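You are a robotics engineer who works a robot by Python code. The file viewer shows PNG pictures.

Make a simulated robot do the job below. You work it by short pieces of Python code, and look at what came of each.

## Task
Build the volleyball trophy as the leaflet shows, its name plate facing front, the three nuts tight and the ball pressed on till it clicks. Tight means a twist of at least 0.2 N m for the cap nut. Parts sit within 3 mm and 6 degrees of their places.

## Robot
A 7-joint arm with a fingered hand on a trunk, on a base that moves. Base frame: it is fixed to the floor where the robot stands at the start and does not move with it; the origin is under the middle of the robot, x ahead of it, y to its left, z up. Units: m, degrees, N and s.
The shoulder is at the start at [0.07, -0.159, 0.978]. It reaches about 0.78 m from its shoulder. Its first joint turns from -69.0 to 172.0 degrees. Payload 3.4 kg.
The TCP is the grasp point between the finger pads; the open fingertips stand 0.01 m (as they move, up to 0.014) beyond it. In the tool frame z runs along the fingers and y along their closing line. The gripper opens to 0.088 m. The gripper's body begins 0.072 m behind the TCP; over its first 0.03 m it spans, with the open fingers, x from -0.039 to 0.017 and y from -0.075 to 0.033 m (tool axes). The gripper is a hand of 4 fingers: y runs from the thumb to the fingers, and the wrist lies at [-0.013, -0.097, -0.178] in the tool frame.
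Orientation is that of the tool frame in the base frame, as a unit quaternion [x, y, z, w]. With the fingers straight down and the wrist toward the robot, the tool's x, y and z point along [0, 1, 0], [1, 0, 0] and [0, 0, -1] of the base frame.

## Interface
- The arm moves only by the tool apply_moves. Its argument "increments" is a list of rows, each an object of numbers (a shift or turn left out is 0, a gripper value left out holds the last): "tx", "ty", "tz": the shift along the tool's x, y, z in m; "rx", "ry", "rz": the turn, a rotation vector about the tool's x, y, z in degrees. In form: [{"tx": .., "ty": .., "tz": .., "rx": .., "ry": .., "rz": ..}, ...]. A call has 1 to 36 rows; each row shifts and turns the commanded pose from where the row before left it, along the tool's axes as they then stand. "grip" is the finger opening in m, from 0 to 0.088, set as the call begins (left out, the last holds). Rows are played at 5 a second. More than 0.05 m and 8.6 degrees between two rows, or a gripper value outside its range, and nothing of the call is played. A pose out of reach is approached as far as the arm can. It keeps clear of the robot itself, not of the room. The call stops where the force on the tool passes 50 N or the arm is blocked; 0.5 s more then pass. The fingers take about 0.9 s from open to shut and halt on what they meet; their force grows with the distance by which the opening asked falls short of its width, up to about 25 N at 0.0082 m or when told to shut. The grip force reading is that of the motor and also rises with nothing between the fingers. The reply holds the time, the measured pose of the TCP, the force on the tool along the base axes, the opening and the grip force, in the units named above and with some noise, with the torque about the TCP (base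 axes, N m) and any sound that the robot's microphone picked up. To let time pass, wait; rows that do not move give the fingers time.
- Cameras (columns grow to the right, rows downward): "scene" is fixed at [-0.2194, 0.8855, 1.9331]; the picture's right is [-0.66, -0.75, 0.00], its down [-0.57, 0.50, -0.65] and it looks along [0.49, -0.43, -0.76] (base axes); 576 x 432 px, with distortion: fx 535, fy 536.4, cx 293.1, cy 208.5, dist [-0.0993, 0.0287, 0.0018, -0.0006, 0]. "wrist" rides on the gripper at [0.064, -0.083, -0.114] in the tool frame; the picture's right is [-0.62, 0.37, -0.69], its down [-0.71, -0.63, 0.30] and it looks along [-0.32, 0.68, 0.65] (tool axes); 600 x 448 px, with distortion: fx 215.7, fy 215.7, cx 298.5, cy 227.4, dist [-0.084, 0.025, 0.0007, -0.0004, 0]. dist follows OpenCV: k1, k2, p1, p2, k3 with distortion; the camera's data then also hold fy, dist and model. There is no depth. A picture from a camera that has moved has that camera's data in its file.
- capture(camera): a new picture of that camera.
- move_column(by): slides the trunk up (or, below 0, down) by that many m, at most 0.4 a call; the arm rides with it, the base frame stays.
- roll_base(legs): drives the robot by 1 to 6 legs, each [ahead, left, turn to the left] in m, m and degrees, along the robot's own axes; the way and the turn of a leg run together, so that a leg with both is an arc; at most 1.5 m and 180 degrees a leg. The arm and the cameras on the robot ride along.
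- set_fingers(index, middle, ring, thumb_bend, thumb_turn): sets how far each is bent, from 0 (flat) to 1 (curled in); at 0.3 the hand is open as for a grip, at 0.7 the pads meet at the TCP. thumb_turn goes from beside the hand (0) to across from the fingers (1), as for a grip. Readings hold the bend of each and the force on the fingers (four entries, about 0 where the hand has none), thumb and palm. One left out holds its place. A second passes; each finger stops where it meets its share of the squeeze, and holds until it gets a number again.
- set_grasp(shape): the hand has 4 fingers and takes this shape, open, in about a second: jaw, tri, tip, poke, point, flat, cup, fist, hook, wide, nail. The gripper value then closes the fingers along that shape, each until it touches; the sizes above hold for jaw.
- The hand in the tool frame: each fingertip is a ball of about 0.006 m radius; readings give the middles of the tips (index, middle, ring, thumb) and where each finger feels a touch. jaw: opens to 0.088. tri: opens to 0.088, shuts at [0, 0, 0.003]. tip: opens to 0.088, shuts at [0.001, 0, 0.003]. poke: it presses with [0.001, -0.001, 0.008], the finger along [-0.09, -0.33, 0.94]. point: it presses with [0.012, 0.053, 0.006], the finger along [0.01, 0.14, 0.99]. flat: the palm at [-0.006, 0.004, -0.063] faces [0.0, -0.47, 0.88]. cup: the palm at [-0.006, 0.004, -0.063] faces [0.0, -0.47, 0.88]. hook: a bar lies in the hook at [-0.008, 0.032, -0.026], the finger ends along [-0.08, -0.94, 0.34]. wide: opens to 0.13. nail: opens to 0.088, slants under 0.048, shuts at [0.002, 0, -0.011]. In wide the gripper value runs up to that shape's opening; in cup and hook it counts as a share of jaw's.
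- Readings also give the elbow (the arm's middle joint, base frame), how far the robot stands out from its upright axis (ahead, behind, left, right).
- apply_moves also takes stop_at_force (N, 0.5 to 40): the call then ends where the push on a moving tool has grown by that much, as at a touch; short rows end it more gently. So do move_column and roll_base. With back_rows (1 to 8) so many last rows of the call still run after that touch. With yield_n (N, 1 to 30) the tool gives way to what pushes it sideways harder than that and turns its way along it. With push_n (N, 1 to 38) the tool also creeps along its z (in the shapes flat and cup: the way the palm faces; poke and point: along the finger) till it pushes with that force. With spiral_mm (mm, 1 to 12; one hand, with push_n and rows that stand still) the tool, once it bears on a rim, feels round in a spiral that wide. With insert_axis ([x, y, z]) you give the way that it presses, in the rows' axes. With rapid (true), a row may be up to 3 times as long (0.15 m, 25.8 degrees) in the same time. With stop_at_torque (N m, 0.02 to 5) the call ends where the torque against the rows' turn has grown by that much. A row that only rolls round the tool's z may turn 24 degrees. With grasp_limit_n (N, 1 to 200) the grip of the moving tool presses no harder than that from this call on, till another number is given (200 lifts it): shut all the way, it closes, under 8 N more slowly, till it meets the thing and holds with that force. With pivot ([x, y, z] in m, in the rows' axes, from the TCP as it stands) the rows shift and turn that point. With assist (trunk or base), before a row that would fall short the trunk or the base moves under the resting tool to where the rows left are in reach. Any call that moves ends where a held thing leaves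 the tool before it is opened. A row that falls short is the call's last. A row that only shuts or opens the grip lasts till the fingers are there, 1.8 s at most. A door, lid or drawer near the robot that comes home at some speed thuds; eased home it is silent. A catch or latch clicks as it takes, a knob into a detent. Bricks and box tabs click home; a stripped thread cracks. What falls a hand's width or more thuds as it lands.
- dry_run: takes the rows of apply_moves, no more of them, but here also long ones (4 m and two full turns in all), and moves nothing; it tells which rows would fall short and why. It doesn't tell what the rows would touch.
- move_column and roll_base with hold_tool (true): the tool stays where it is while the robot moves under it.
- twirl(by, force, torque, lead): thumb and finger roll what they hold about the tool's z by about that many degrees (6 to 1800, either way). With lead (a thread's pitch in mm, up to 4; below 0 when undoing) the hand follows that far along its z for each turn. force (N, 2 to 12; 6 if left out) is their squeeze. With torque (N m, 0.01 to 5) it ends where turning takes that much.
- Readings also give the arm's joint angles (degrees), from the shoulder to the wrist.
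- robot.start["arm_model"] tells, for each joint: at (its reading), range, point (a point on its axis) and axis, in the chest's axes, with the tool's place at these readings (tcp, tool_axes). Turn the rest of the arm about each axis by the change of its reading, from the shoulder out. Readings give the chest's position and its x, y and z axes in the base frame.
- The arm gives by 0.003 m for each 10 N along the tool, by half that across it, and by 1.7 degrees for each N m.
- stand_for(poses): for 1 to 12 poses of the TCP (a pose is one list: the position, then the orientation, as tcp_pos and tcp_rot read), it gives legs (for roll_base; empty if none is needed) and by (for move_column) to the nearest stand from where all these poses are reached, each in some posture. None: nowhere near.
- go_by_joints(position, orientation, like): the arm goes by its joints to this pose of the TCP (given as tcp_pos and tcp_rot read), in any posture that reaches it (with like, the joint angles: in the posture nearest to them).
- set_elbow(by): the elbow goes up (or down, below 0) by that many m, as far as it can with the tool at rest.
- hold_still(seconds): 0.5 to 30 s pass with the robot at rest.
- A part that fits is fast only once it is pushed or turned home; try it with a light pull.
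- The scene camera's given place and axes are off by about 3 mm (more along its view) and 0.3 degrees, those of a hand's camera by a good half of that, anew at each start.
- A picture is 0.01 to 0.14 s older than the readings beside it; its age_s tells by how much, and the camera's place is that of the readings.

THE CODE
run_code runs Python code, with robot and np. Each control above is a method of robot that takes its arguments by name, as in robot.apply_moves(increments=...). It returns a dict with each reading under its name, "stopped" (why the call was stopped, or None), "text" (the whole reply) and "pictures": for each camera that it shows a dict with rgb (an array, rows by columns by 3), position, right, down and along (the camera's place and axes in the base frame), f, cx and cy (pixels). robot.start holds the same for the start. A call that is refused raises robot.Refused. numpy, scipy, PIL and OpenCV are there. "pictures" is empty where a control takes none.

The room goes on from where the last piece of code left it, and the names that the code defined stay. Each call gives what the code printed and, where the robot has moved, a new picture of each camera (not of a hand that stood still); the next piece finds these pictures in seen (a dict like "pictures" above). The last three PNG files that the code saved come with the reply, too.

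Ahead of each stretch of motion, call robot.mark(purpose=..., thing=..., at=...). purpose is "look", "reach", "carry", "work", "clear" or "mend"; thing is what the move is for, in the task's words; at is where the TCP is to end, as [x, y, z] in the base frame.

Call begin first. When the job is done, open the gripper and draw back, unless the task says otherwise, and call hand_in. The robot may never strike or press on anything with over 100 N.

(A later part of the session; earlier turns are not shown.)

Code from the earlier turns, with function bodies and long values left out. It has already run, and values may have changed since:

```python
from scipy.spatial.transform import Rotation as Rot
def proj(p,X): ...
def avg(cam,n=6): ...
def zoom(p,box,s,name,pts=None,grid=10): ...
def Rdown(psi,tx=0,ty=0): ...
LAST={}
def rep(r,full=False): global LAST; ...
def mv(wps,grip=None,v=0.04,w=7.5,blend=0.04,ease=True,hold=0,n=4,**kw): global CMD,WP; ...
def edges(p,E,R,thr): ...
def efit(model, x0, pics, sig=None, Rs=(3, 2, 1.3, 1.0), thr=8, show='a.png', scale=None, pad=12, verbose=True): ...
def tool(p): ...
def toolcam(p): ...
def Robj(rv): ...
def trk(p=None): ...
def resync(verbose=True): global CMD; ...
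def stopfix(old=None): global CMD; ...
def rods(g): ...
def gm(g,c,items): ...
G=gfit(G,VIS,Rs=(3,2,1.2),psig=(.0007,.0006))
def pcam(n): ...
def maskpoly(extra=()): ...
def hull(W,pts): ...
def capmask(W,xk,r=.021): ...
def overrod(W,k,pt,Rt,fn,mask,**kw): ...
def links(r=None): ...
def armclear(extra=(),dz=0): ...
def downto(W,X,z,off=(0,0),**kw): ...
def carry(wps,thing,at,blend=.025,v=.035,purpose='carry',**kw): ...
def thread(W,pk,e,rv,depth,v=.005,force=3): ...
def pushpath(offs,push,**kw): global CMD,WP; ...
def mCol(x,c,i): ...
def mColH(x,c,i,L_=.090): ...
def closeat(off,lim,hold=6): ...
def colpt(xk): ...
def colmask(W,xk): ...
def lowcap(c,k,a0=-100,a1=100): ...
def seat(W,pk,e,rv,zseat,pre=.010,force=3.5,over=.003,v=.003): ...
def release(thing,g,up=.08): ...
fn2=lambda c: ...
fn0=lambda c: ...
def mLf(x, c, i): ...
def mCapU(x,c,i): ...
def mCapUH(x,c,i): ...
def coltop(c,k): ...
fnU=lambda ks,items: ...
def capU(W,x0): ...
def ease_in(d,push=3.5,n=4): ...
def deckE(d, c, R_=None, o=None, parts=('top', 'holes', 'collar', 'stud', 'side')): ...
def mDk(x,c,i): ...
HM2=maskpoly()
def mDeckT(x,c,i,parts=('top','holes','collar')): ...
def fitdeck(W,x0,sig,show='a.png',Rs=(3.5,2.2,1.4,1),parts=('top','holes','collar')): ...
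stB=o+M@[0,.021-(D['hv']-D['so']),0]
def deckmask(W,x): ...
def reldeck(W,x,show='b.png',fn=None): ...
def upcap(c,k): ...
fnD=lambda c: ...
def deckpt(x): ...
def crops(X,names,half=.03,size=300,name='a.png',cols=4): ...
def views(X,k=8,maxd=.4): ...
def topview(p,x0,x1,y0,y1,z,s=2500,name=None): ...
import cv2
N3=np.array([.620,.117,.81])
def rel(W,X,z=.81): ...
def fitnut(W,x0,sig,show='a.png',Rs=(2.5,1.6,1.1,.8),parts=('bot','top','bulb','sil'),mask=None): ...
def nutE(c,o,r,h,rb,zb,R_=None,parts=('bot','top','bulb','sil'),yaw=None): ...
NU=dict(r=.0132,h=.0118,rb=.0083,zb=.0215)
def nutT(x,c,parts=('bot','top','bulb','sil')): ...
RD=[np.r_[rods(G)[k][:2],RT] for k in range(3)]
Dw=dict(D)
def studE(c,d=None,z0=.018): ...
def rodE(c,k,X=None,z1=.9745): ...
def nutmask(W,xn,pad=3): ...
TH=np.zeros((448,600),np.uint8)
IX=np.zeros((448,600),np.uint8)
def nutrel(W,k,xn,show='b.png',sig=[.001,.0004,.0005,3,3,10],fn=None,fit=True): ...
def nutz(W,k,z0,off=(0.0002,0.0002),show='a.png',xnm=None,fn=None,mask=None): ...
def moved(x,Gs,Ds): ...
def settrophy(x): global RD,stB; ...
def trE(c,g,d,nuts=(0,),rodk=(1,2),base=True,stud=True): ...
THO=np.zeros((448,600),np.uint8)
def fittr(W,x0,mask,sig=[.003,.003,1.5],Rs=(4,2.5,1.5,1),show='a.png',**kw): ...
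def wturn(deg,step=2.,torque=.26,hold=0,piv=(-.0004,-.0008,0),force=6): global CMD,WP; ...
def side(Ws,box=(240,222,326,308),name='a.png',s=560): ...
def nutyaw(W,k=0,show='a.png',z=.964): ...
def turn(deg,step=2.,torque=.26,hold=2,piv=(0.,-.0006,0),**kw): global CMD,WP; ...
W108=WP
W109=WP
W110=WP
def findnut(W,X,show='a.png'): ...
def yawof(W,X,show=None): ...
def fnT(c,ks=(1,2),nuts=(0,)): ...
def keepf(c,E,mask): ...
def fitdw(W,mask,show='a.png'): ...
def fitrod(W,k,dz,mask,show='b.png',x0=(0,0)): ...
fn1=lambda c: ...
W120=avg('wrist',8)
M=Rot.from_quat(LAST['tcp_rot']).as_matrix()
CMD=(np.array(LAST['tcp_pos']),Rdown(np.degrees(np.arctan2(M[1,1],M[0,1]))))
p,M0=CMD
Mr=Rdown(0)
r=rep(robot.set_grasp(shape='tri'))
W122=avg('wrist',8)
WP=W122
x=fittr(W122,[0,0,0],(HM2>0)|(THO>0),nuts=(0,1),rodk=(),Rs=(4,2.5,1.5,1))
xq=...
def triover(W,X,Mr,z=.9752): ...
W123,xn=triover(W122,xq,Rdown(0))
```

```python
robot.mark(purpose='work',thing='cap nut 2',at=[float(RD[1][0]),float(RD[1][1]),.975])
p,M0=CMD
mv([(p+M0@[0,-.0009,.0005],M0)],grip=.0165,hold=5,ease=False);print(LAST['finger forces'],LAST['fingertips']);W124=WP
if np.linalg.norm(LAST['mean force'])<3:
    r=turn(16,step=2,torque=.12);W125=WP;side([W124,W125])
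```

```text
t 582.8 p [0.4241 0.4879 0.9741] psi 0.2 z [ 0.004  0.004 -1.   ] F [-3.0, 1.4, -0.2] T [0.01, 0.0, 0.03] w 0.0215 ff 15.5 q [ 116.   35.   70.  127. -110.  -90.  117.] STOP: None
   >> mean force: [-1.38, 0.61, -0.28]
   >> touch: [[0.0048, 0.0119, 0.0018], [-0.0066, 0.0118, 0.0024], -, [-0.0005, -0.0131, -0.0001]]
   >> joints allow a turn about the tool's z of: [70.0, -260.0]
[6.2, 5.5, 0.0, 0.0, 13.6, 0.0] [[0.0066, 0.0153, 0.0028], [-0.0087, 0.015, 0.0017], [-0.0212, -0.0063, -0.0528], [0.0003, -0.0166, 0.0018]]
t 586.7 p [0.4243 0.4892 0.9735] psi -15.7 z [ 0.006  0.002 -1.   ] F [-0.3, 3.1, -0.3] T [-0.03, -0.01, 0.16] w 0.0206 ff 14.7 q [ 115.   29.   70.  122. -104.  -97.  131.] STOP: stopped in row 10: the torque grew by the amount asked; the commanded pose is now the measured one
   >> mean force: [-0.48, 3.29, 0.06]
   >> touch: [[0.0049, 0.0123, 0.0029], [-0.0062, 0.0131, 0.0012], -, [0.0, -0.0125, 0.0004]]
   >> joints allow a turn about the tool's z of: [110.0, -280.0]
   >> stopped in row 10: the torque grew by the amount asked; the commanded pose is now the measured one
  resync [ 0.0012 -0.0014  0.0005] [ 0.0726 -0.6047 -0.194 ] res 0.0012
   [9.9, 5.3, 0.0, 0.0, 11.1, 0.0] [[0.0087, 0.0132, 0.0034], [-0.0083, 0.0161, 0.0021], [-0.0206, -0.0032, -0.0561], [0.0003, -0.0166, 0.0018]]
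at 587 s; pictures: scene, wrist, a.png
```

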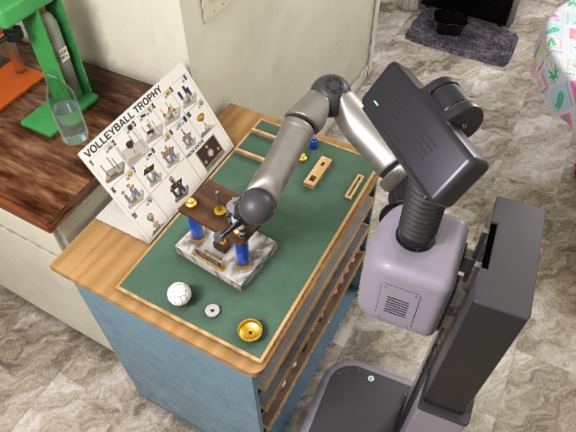

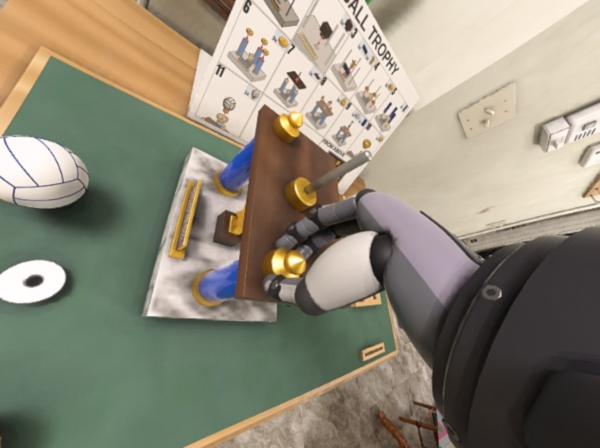

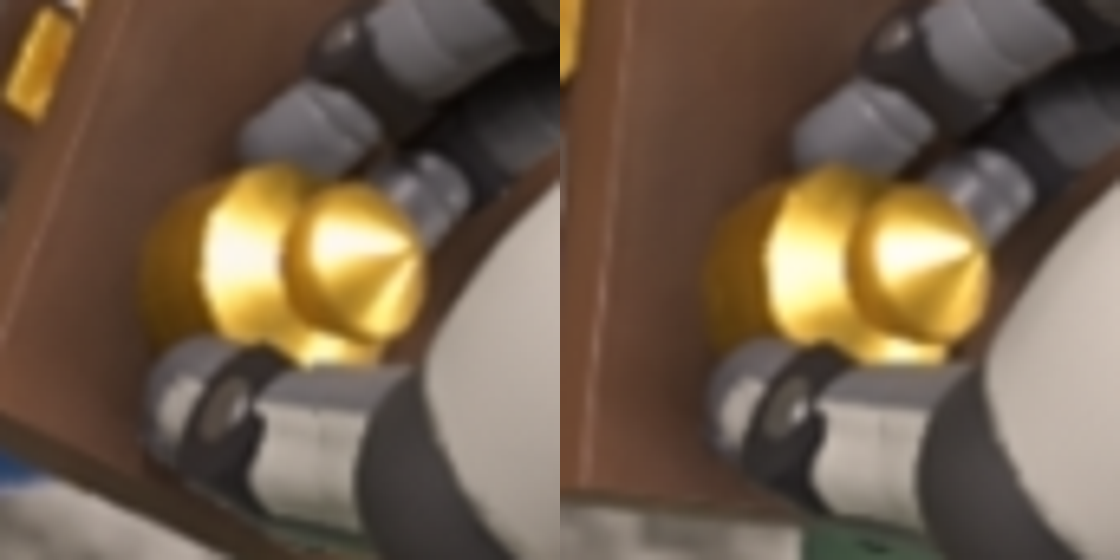

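```python
r=turn(9,step=1.5,torque=.12,grip=.013,hold=3);W126=WP;side([W125,W126])
```

```text
t 589.0 p [0.4257 0.487  0.9746] psi -24.6 z [ 0.008  0.003 -1.   ] F [-1.4, -1.2, 0.3] T [0.02, -0.08, 0.1] w 0.02 ff 20.4 q [117.  25.  68. 118. -98. -98. 139.] STOP: None
   >> mean force: [-0.83, 0.92, 0.09]
   >> touch: [[0.006, 0.0126, 0.0026], [-0.0049, 0.0125, 0.0035], -, [0.0012, -0.0128, 0.0013]]
   >> joints allow a turn about the tool's z of: [100.0, -290.0]
   [9.7, 5.7, 0.1, 0.1, 16.7, 0.1] [[0.0066, 0.0152, 0.0033], [-0.0078, 0.0136, 0.0019], [-0.0214, -0.0039, -0.0544], [0.0003, -0.0166, 0.0018]]
at 589 s; pictures: scene, wrist, a.png
```

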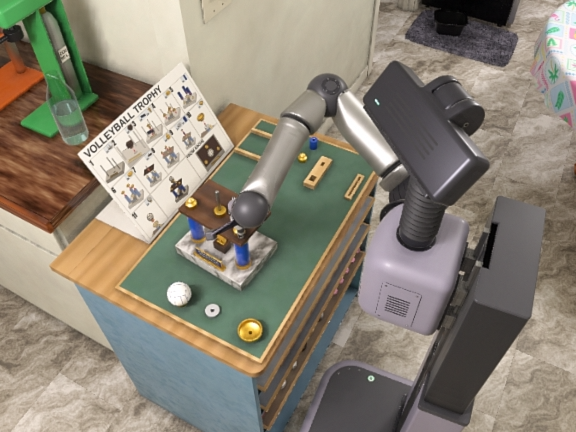

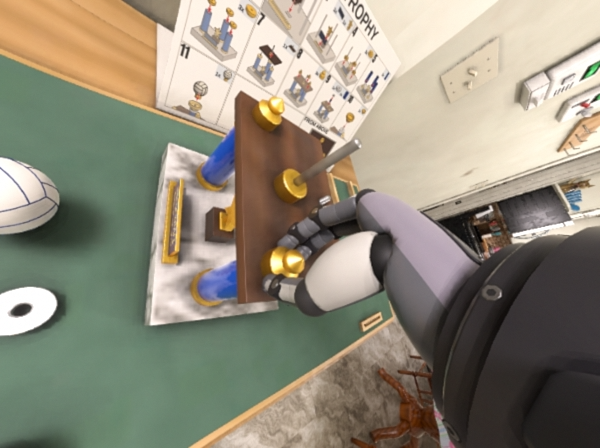

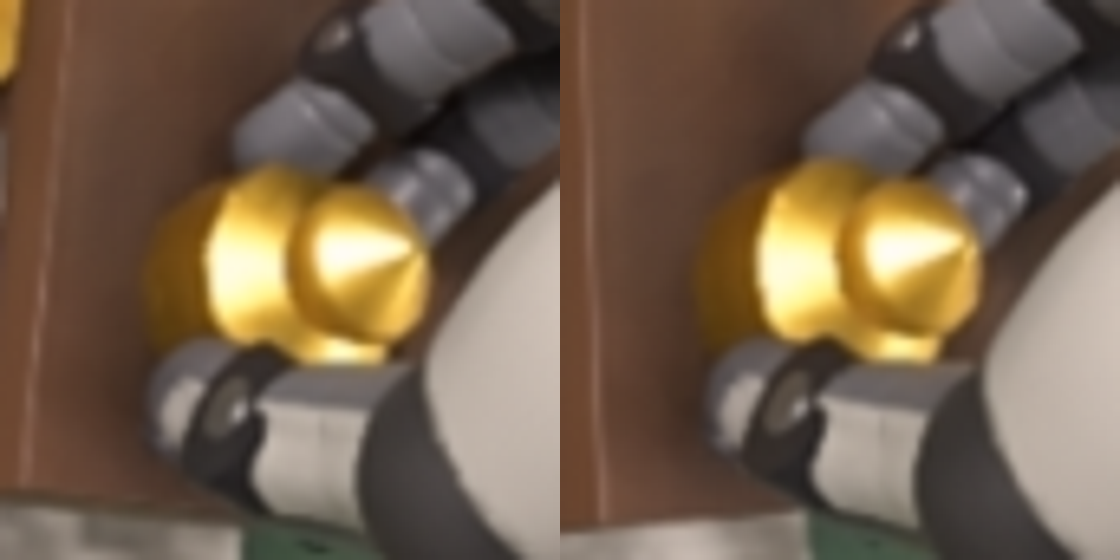

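```python
for W in (W124,W125,W126):
    m=(HM2>0)|(TH>0)|(IX>0)|(nutmask(W,np.array([0,-.0006,.0105,0,0,0]),4)>0)
    x=fittr(W,[0,0,0],m,nuts=(0,),rodk=(),Rs=(3,2,1.2),show=None)
    tp,tM=tool(W);print('psi',np.degrees(np.arctan2(tM[1,1],tM[0,1])))
side([W124,W125,W126],box=(255,238,315,288),s=600)
```

```text
fit [-0.0017  0.0005 -0.8266] 
  sd [0.0003 0.0002 0.2238] n 103 med 0.24
psi 0.17235137717307908
fit [ 0.0005 -0.0017  0.0456] 
  sd [0.0002 0.0001 0.1557] n 133 med 0.28
psi -15.51604122100265
fit [-0.0007 -0.0002  0.173 ] 
  sd [0.0002 0.0002 0.2032] n 140 med 0.32
psi -24.532990983173285
at 589 s; pictures: a.png
```

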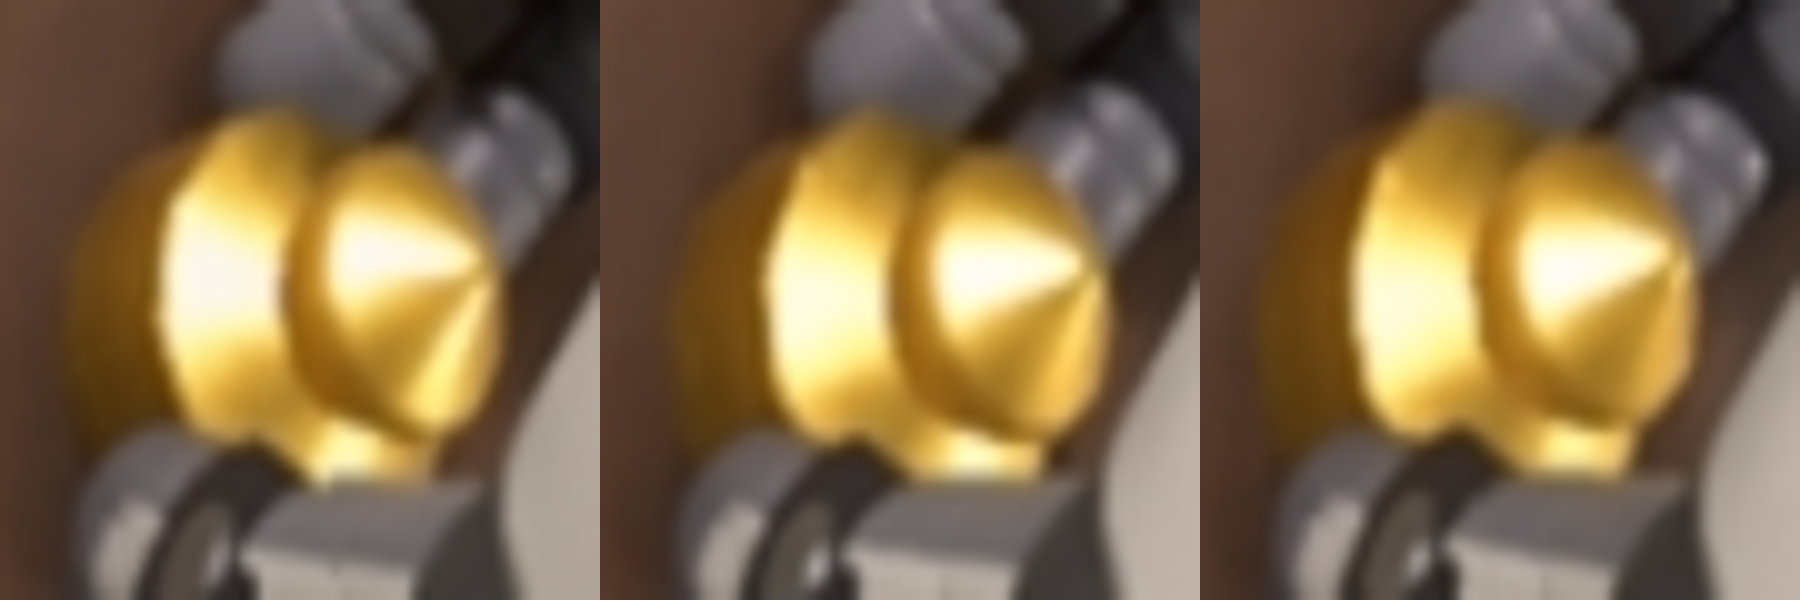

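```python
def yawhand(W,x0):
    out=[];tc=toolcam(W)
    for y0 in (0,7,15,22):
        def f(x,c,i):
            E=nutE(c,x[:3],NU['r'],NU['h'],NU['rb'],NU['zb'],Robj([0,0,0]),parts=('top',),yaw=x[3]);return E[:21] if False else E
        E=f(np.r_[x0,y0],tc,0);uv=proj(tc,E[:,:3]);kp=(uv[:,1]<271.5)&(uv[:,0]<284)
        x=efit(lambda x,c,i:f(x,c,i)[kp],np.r_[x0,y0],[tc],[.001,.001,.0001,12],Rs=(2,1.3,.8),show=None,verbose=False,thr=5)
        E=f(x,tc,0)[kp];u,nn,ok=edges(tc,E,.8,5);e=((proj(tc,E[:,:3])-u)*nn).sum(1);out.append((round(float(np.mean(np.minimum(np.abs(e),.5))),3),round(float(x[3]%30),1)))
    tp,tM=tool(W);psi=np.degrees(np.arctan2(tM[1,1],tM[0,1]));print(sorted(out),'psi %.1f'%psi,'world yaw %.1f'%((min(out)[1]+psi)%30))
for W in (W123,W124,W125,W126): yawhand(W,[-.0003,-.0008,.0105])
r=turn(8,step=1.3,torque=.17,hold=3);W127=WP;yawhand(W127,[-.0003,-.0008,.0105]);side([W126,W127],box=(255,238,315,288),s=600)
```

```text
[(0.087, 11.4), (0.087, 11.9), (0.087, 11.9), (0.088, 11.9)] psi 0.2 world yaw 11.6
[(0.135, 10.0), (0.137, 9.7), (0.139, 10.7), (0.3, 26.7)] psi 0.2 world yaw 10.2
[(0.118, 23.6), (0.127, 24.4), (0.133, 23.7), (0.222, 3.8)] psi -15.5 world yaw 8.1
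[(0.142, 0.5), (0.144, 0.4), (0.172, 5.6), (0.189, 22.9)] psi -24.5 world yaw 6.0
t 591.1 p [0.4254 0.4873 0.9746] psi -32.6 z [ 0.007 -0.001 -1.   ] F [-2.6, -1.4, -0.2] T [-0.02, -0.03, 0.16] w 0.0199 ff 20.0 q [120.  22.  65. 115. -92. -98. 145.] STOP: None
   >> mean force: [-2.45, -2.29, -0.09]
   >> touch: [[0.0052, 0.0117, 0.0025], [-0.0066, 0.0107, 0.0022], -, [-0.0003, -0.0119, 0.0003]]
   >> joints allow a turn about the tool's z of: [90.0, -300.0]
   [9.5, 6.5, 0.1, 0.0, 17.5, 0.0] [[0.0066, 0.0152, 0.0033], [-0.0078, 0.0136, 0.0019], [-0.0214, -0.0039, -0.0544], [-0.0013, -0.016, 0.0019]]
[(0.101, 7.8), (0.101, 8.0), (0.101, 8.1), (0.103, 8.5)] psi -32.6 world yaw 5.2
at 591 s; pictures: scene, wrist, a.png
```

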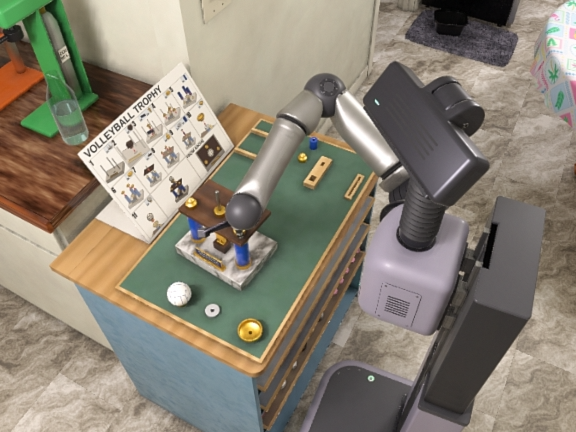

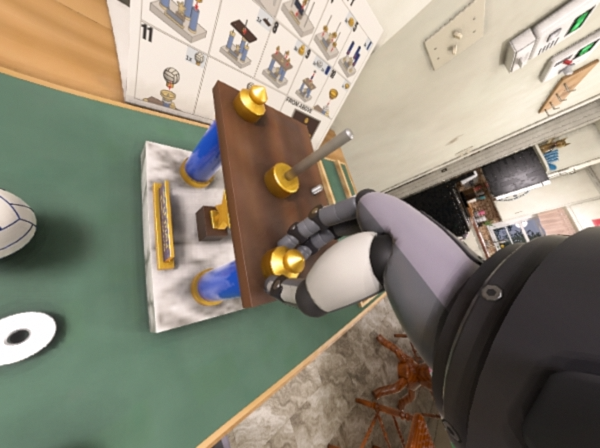

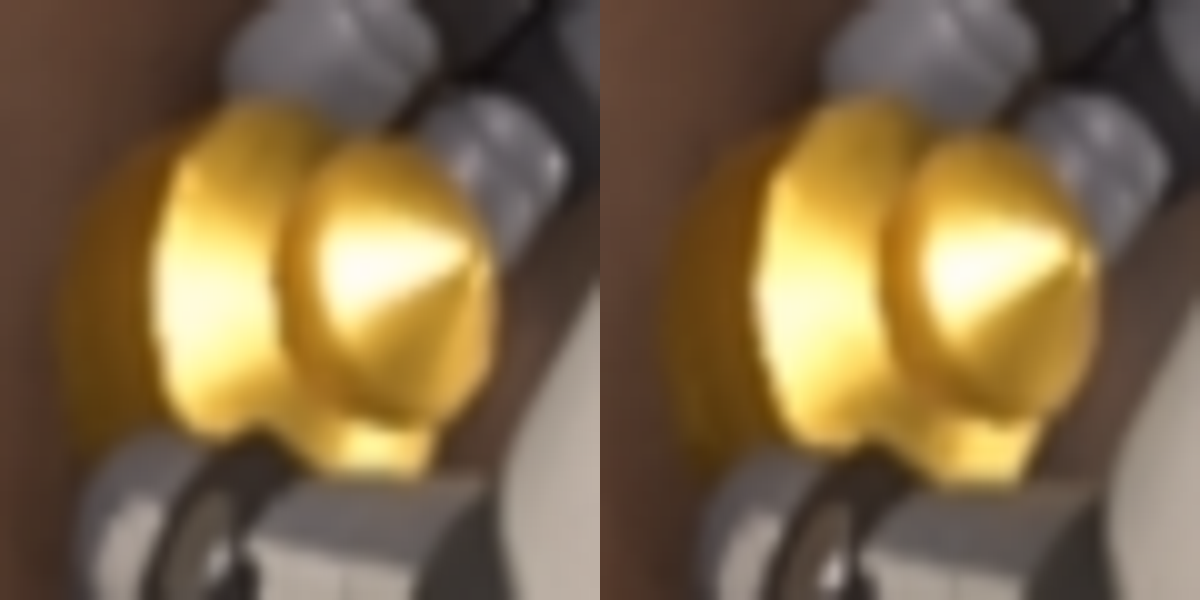

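```python
for W in (W108,W109,W110): yawhand(W,[0,-.0006,.0100])
r=turn(14,step=1.4,torque=.12,hold=3,grip=.010);W128=WP;yawhand(W128,[-.0003,-.0008,.0105]);side([W127,W128],box=(255,238,315,288),s=600)
```

```text
[(0.311, 17.8), (0.319, 3.3), (0.34, 18.9), (0.373, 28.8)] psi -75.4 world yaw 2.4
[(0.259, 24.9), (0.303, 2.7), (0.327, 9.0), (0.357, 14.3)] psi -82.0 world yaw 2.9
[(0.311, 23.0), (0.314, 20.2), (0.343, 7.7), (0.364, 27.8)] psi -85.3 world yaw 27.7
t 593.8 p [0.4244 0.4868 0.9745] psi -46.4 z [ 0.007 -0.001 -1.   ] F [-2.6, -2.6, 0.8] T [0.0, -0.06, 0.2] w 0.0168 ff 20.0 q [124.  16.  59. 109. -81. -96. 153.] STOP: None
   >> mean force: [-2.52, -3.04, 0.55]
   >> touch: [[0.0066, 0.0113, 0.0033], [-0.0068, 0.0098, 0.002], -, [0.0001, -0.0133, 0.0008]]
   >> joints allow a turn about the tool's z of: [80.0, -310.0]
   [12.8, 7.6, 0.0, 0.0, 21.2, 0.0] [[0.0082, 0.014, 0.0028], [-0.0075, 0.0135, 0.0027], [-0.0214, -0.0039, -0.0544], [-0.0013, -0.016, 0.0019]]
[(0.313, 10.3), (0.334, 24.9), (0.362, 2.3), (0.4, 14.8)] psi -46.3 world yaw 24.0
at 594 s; pictures: scene, wrist, a.png
```

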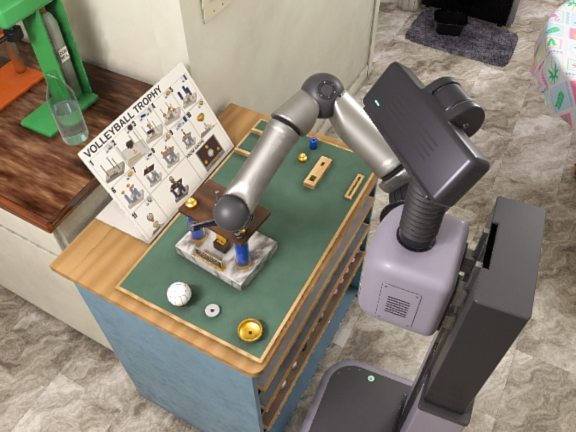

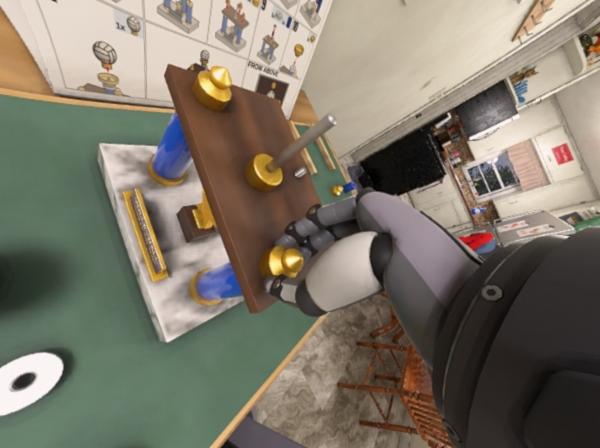

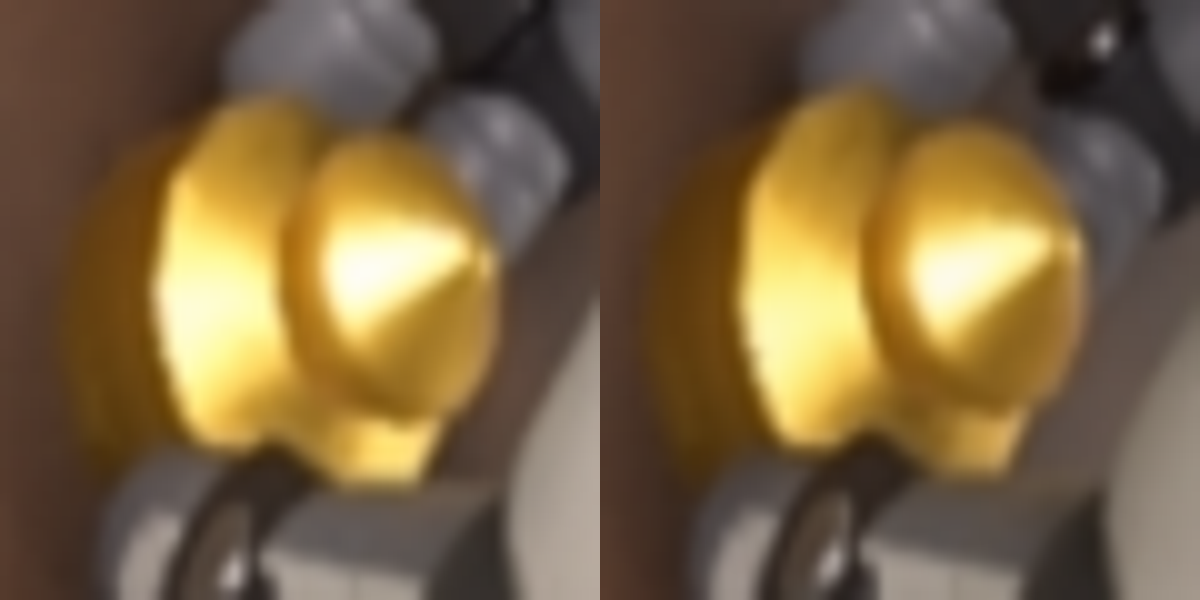

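```python
r=turn(14,step=1.4,torque=.08,hold=3);W129=WP;yawhand(W129,[.0005,-.0008,.0105]);side([W128,W129],box=(255,238,315,288),s=600)
```

```text
t 598.5 p [0.424  0.4872 0.9747] psi -60.3 z [ 0.009 -0.002 -1.   ] F [-3.1, -2.0, 0.0] T [0.0, -0.01, 0.26] w 0.0159 ff 18.5 q [127.  11.  54. 103. -69. -95. 160.] STOP: None
   >> mean force: [-2.96, -1.99, 0.12]
   >> touch: [[0.0058, 0.012, 0.0026], [-0.0072, 0.0103, 0.0034], -, [0.0008, -0.013, 0.0026]]
   >> joints allow a turn about the tool's z of: [60.0, -320.0]
   [13.7, 6.7, 0.0, 0.0, 22.3, 0.1] [[0.0075, 0.015, 0.0024], [-0.0079, 0.0127, 0.0027], [-0.0214, -0.0039, -0.0544], [-0.0013, -0.016, 0.0019]]
[(0.146, 16.1), (0.32, 8.0), (0.324, 29.7), (0.349, 15.4)] psi -60.3 world yaw 15.8
at 599 s; pictures: scene, wrist, a.png
```

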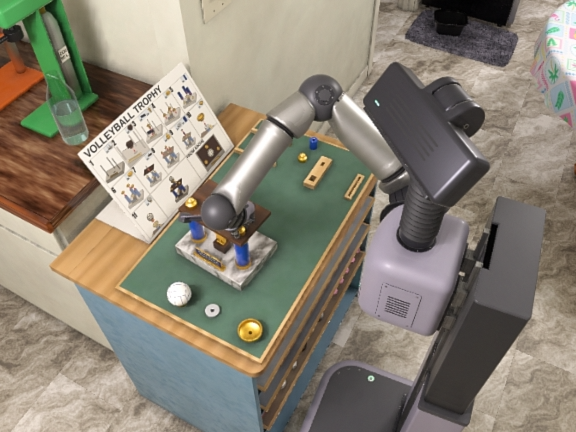

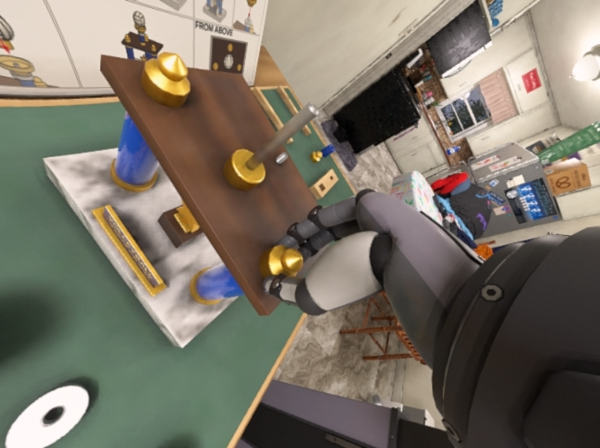

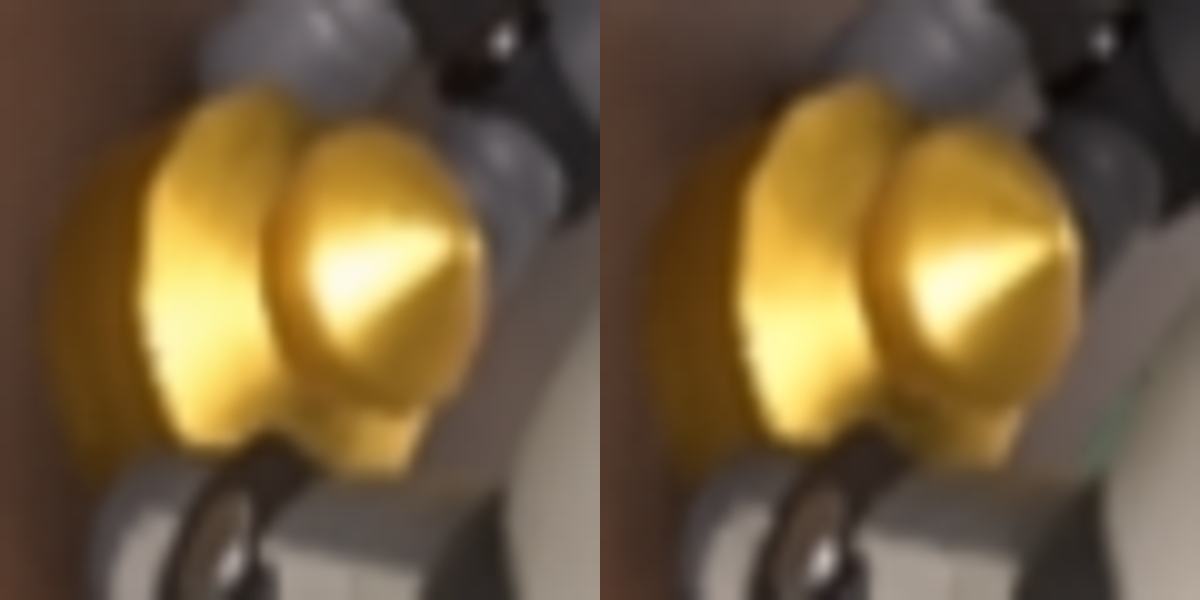

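```python
r=turn(6,step=1.5,torque=.07,hold=3);W130=WP;yawhand(W130,[.0007,-.0008,.0105])
```

```text
t 600.0 p [0.4236 0.4866 0.9743] psi -66.3 z [ 0.006 -0.001 -1.   ] F [-3.6, -1.5, 0.0] T [-0.02, -0.01, 0.31] w 0.0159 ff 18.4 q [129.   8.  51. 100. -64. -93. 162.] STOP: None
   >> mean force: [-3.02, -1.83, 0.02]
   >> touch: [[0.0059, 0.0122, 0.0022], [-0.0074, 0.0092, 0.0032], -, [-0.0008, -0.0124, 0.0023]]
   >> joints allow a turn about the tool's z of: [60.0, -140.0]
   [14.1, 6.9, 0.0, 0.0, 22.6, 0.1] [[0.0075, 0.015, 0.0024], [-0.0079, 0.0127, 0.0027], [-0.0214, -0.0039, -0.0544], [-0.0013, -0.016, 0.0019]]
[(0.111, 15.3), (0.116, 15.5), (0.293, 14.9), (0.336, 2.4)] psi -66.2 world yaw 9.1
at 600 s; pictures: scene, wrist
```

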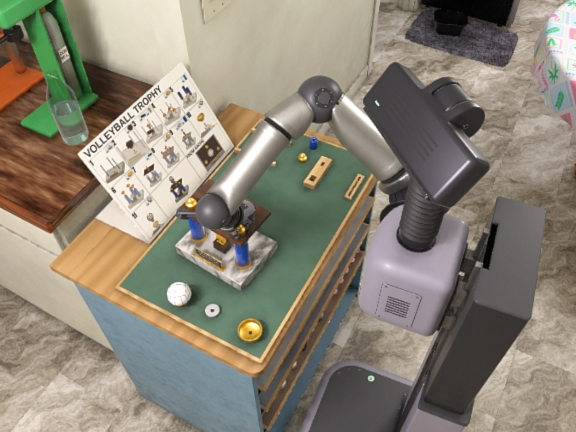

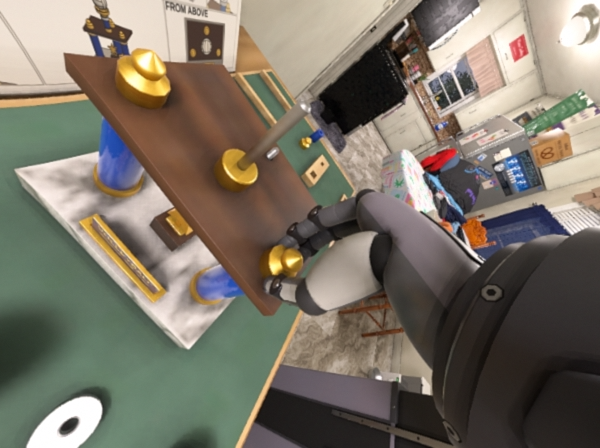

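```python
p,M0=release('cap nut 2',.040,up=.05);W131=WP;resync();p,M0=CMD
Mn=Rdown(15)
wps=[(p+[0,0,.052],M0),([.46,.39,1.03],Rdown(-45)),([.55,.24,1.0],Rdown(-12)),([N3[0],N3[1],.92],Mn),([N3[0],N3[1],.867],Mn)]
W132=carry(wps,'cap nut 3',[N3[0],N3[1],.821],blend=.02,v=.04,purpose='reach');armclear()
r=rep(robot.set_grasp(shape='tip'));W133=avg('wrist',8);WP=W133
N3=findnut(W133,N3);y3=yawof(W133,N3)
```

```text
t 601.3 p [0.4258 0.4885 0.9738] psi -66.8 z [ 0.004 -0.001 -1.   ] F [-0.8, 0.3, -0.4] T [0.02, 0.01, 0.01] w 0.0393 ff 0.1 q [129.   8.  51. 100. -64. -94. 162.] STOP: None
   >> mean force: [-0.96, -0.63, 0.48]
   >> joints allow a turn about the tool's z of: [60.0, -140.0]
  tips [[0.0067, 0.0259, 0.0033], [-0.0069, 0.0254, 0.0026], [-0.0206, -0.0069, -0.0472], [0.0, -0.0274, 0.0021]] [0.0, 0.0, 0.0, 0.0, 0.0, 0.0]
  resync [-0.      0.0001 -0.0002] [0.3127 0.1779 0.1356] res 0.0009
t 605.8 p [0.6191 0.1178 0.8673] psi 15.0 z [-0.002 -0.003 -1.   ] F [0.6, -0.1, -0.2] T [-0.01, 0.0, -0.02] w 0.0393 ff 0.1 q [ 144.  105.   32.   99. -112.  -51.   15.] STOP: None
   >> joints allow a turn about the tool's z of: [180.0, -40.0]
  tracking err [-0.0021 -0.0002  0.0003] [-0.2242  0.0317 -0.1072]
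   [[0.0067, 0.0259, 0.0033], [-0.0069, 0.0254, 0.0026], [-0.0206, -0.0069, -0.0472], [0.0, -0.0274, 0.0021]] [0.0, 0.0, 0.0, 0.0, 0.1, 0.1]
  elbow [ 0.2551 -0.026   1.0675] wrist [0.528  0.0802 1.0457] axis to tips [0.452 0.426 0.366]
t 606.7 p [0.6193 0.1179 0.8676] psi 15.0 z [-0.002 -0.003 -1.   ] F [0.6, 1.0, 0.2] T [-0.01, -0.02, -0.01] w 0.0819 ff 0.0 q [ 144.  105.   32.   99. -112.  -51.   15.] STOP: None
fit [0.619  0.1174 0.81  ] 
  sd [0.0002 0.0002 0.0003] n 57 med 0.12
[(0.132, 3.9), (0.128, 5.0), (0.129, 4.9)]
at 607 s; pictures: scene, wrist, a.png
```

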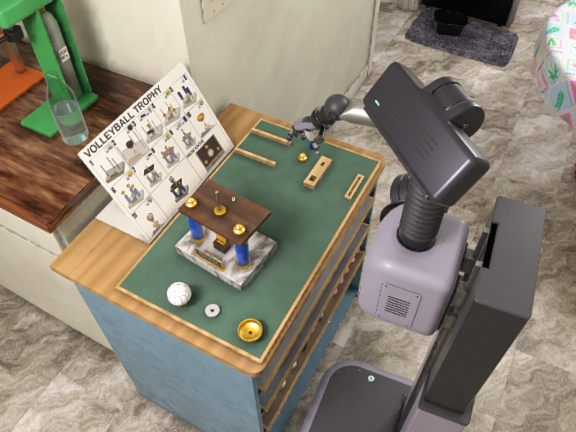

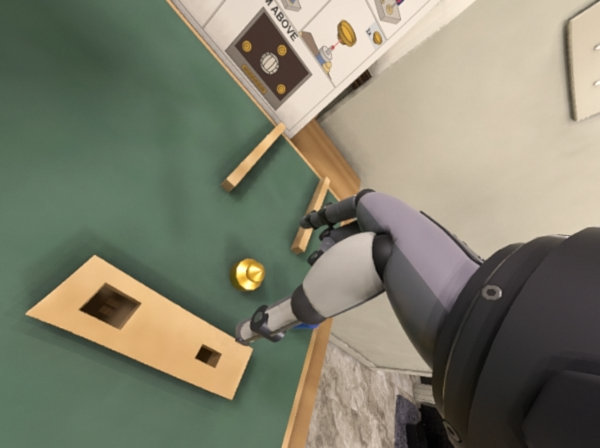

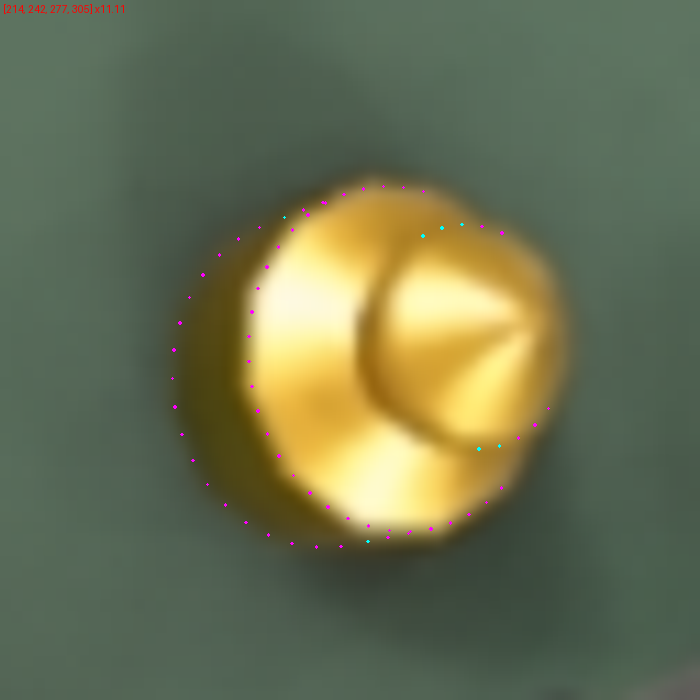

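```python
Mn=Rdown(20);p,M0=CMD;tp,tM=tool(W133)
tgt=np.r_[N3[:2],.8213]-Mn@[0,-.0006,0];tgt[:2]+=.5*(p-tp)[:2]
mv([(tgt+[0,0,.02],Mn),(tgt,Mn)],v=.009,blend=.005,grip=.040,stop_at_force=5);stopfix(Mn);W134=avg('wrist',8);trk(W134);print(LAST['fingertips'])
xn=fitnut(W134,[0,-.0006,(tool(W134)[0][2]+LAST['tcp_pos'][2])/2-.81,0,0,15],[.002,.002,.0004,.3,.3,12])
if abs(xn[0])<.002 and abs(xn[1]+.0006)<.002 and xn[2]<.0125:
    W135=closeat([xn[0]*.9,(xn[1]+.0006)*.9,0],12,hold=5);zoom(W135,(240,222,326,308),8,'b.png')
```

```text
t 609.2 p [0.6197 0.117  0.8238] psi 20.0 z [-0.003  0.002 -1.   ] F [0.1, 0.4, 0.0] T [0.01, 0.02, -0.01] w 0.0381 ff 0.1 q [ 148.  102.   18.   93. -106.  -40.    8.] STOP: None
   >> joints allow a turn about the tool's z of: [40.0, -20.0]
  tracking err [-0.0022 -0.0016  0.0013] [ 0.0189  0.2731 -0.0667]
[[0.0003, 0.0261, 0.0029], [-0.0073, -0.0031, -0.0401], [-0.0206, -0.0069, -0.0472], [0.0003, -0.0267, 0.0038]]
fit [-0.0001 -0.0003  0.0112 -0.019  -1.304  13.5814] 
  sd [0.0004 0.0005 0.0008 0.2963 1.0484 2.3775] n 61 med 0.12
t 611.4 p [0.6206 0.1173 0.8228] psi 20.0 z [-0.003  0.002 -1.   ] F [0.6, -0.2, 1.0] T [0.01, 0.02, 0.0] w 0.0225 ff 12.2 q [ 148.  102.   18.   93. -106.  -40.    8.] STOP: None
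   >> mean force: [-0.09, 0.07, 0.06]
   >> touch: [[0.001, 0.0135, 0.0025], -, -, [-0.0006, -0.0113, 0.0009]]
   >> joints allow a turn about the tool's z of: [40.0, -20.0]
   [[0.0009, 0.0165, 0.0028], [-0.0069, -0.003, -0.0481], [-0.0211, -0.0055, -0.0535], [-0.0003, -0.0152, 0.0017]] [10.9, 0.1, 0.0, 0.0, 10.9, 0.1]
at 611 s; pictures: scene, wrist, a.png, b.png
```

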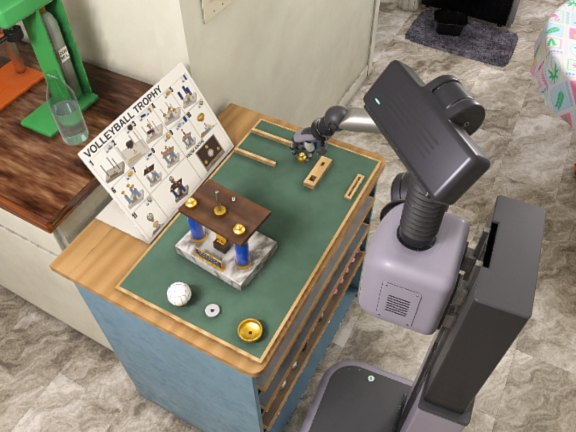

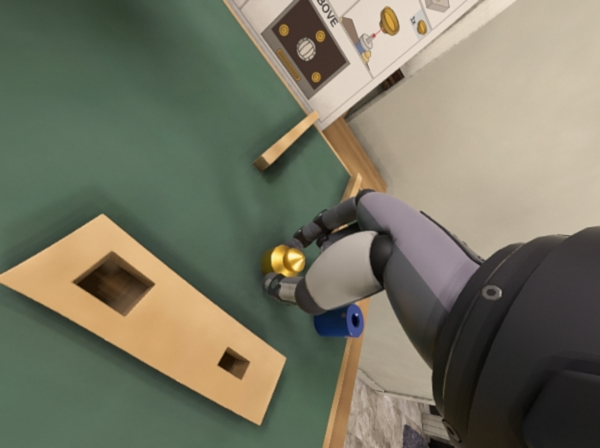

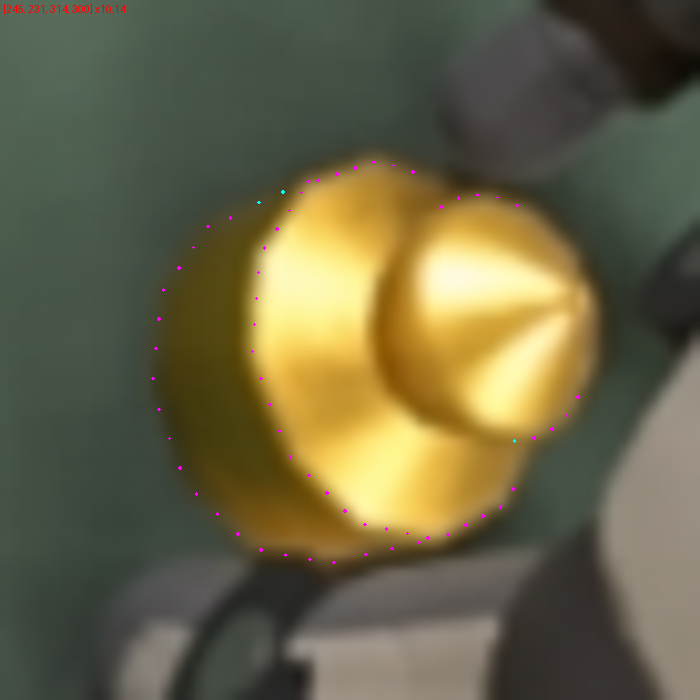

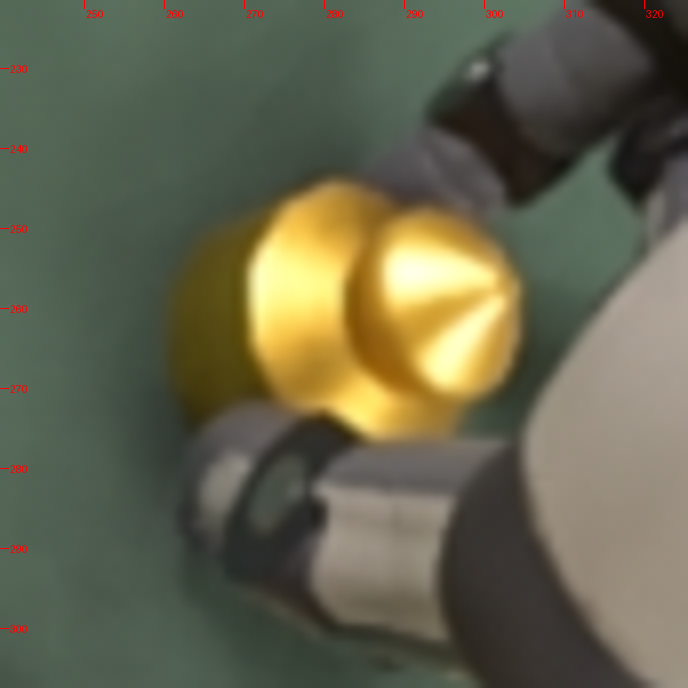

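```python
p,M0=CMD;k=2;Mr=Rdown(15)
wps=[(p+[0,0,.06],M0),([.57,.28,1.0],Rdown(18)),([RD[k][0]+.004,RD[k][1]-.03,1.022],Mr),([RD[k][0],RD[k][1],1.018],Mr),([RD[k][0],RD[k][1],1.003],Mr)]
W136=carry(wps,'cap nut 3',[RD[k][0],RD[k][1],.978],blend=.012,v=.035);W136=avg('wrist',8);armclear(extra=[np.r_[stB[:2],1.041]])
fn2=lambda c:trE(c,G,Dw,nuts=(0,1),rodk=(2,),base=False)
xn,e,rv=nutrel(W136,k,np.array([.0002,.0005,.0113,0,0,14]),fn=fn2)
```

```text
t 614.9 p [0.5123 0.4397 1.003 ] psi 15.1 z [-0.002 -0.003 -1.   ] F [-0.3, 0.0, 0.5] T [0.0, -0.01, -0.02] w 0.0218 ff 11.4 q [ 138.   46.   46.  121. -105.  -62.   86.] STOP: None
   >> touch: [[0.0012, 0.0135, 0.0025], -, -, [0.0016, -0.0112, 0.0017]]
   >> joints allow a turn about the tool's z of: [170.0, -220.0]
  tracking err [-0.0008  0.0005  0.0008] [-0.2234  0.1945  0.0728]
   [[0.0009, 0.0165, 0.0028], [-0.007, -0.0019, -0.0498], [-0.0211, -0.0043, -0.056], [0.0016, -0.0154, 0.0025]] [10.6, 0.1, 0.0, 0.1, 10.5, 0.1]
  elbow [0.3694 0.1276 1.2703] wrist [0.4232 0.4025 1.1821] axis to tips [0.278 0.223 0.227 0.182]
fit [ 0.0011  0.0015  0.0112  0.7934  1.4911 16.7976] 
  sd [0.0003 0.0006 0.0005 1.6065 1.1134 3.7597] n 35 med 0.13
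  reloc [ 0.0006 -0.0002 -0.0002  0.0002  0.0002  0.0019] sd [0.0002 0.0002 0.0002] n 143 / 209 med 0.29
  nut bottom rel tip [0.001  0.0019 0.0162] tilt [ 1.02    1.3603 -0.    ] tcp z 1.0036
at 615 s; pictures: scene, wrist, a.png, b.png
```

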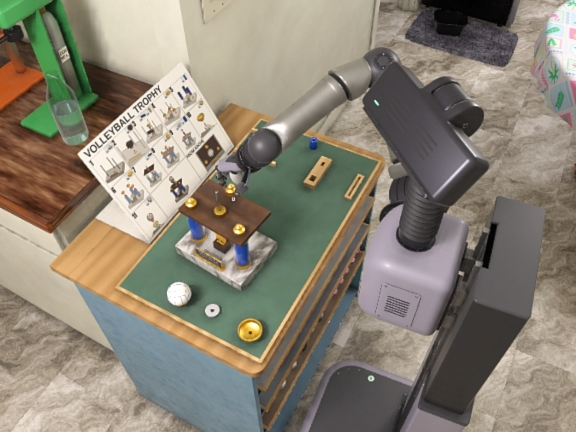

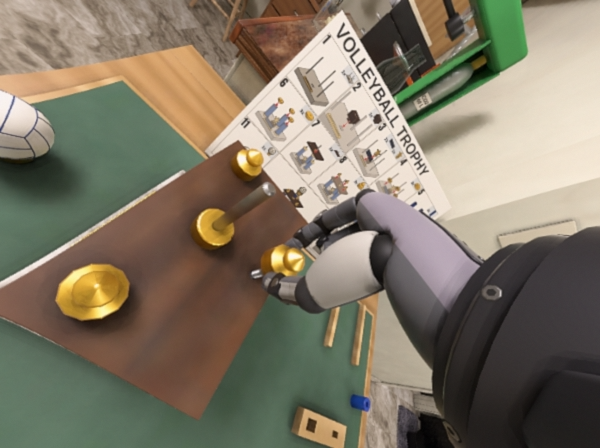

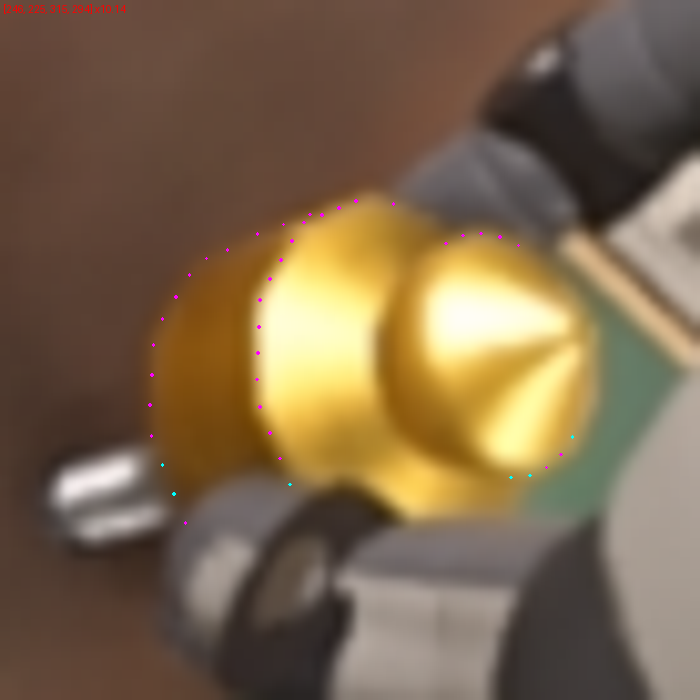

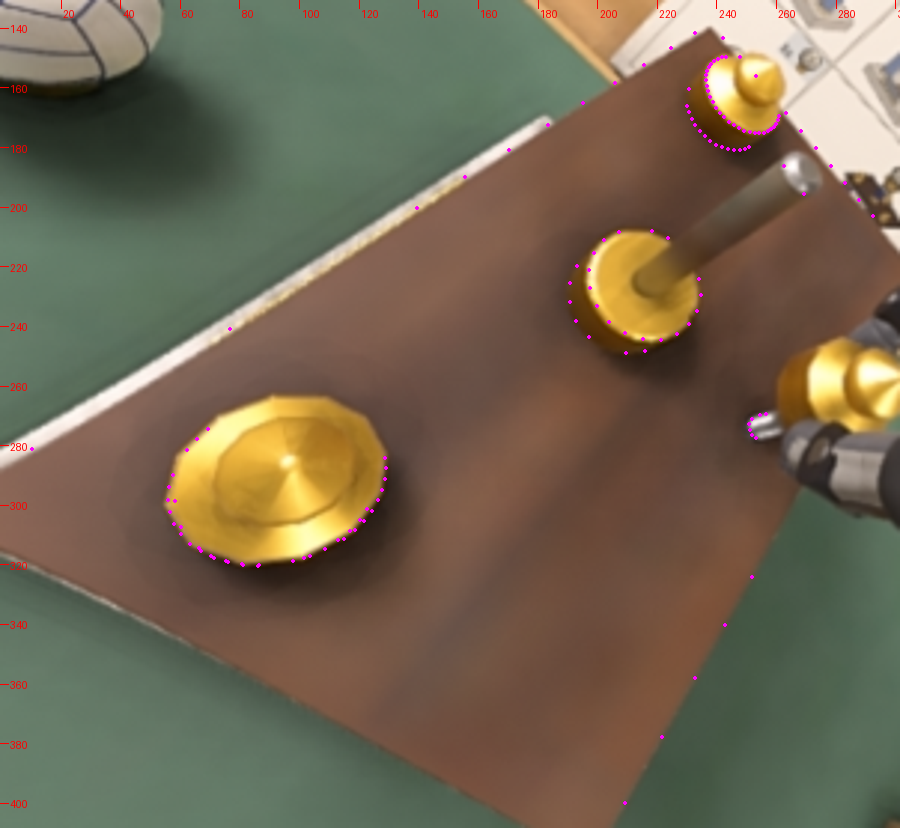

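```python
m=(HM2>0)|(TH>0)|(IX>0)|(nutmask(W136,xn)>0)
xd=fitdw(W136,m)
TH2=np.zeros((448,600),np.uint8);cv2.fillPoly(TH2,[np.array([[261,283],[264,275],[274,271],[284,274],[300,277],[300,310],[262,297]],np.int32)],1)
xr=fitrod(W136,2,xd[2],(nutmask(W136,xn,1)>0)|(TH2>0),x0=xd[:2])
tp,tM=tool(W136);print('nut-rod',tp+tM@xn[:3]-RD[2]-np.r_[xr,xd[2]])
xn_=fitnut(W136,[.001,.0007,.0113,0,0,15],[.001,.0003,.0004,3,3,10],mask=TH2|IX,show='c.png');print('nut-rod',tp+tM@xn_[:3]-RD[2]-np.r_[xr,xd[2]])
```

```text
fit [-0.0013 -0.0007 -0.0001 -0.1706] 
  sd [0.0001 0.0001 0.0003 0.1114] n 71 med 0.23
fit [-0.0004 -0.0004] 
  sd [0.0004 0.0003] n 12 med 0.13
nut-rod [0.0007 0.0023 0.0165]
fit [ 0.001   0.0015  0.0113  0.7532  1.4334 16.1938] 
  sd [0.0003 0.0006 0.0004 1.6288 1.0648 3.7284] n 32 med 0.16
nut-rod [0.0008 0.0023 0.0165]
at 615 s; pictures: a.png, b.png, c.png
```

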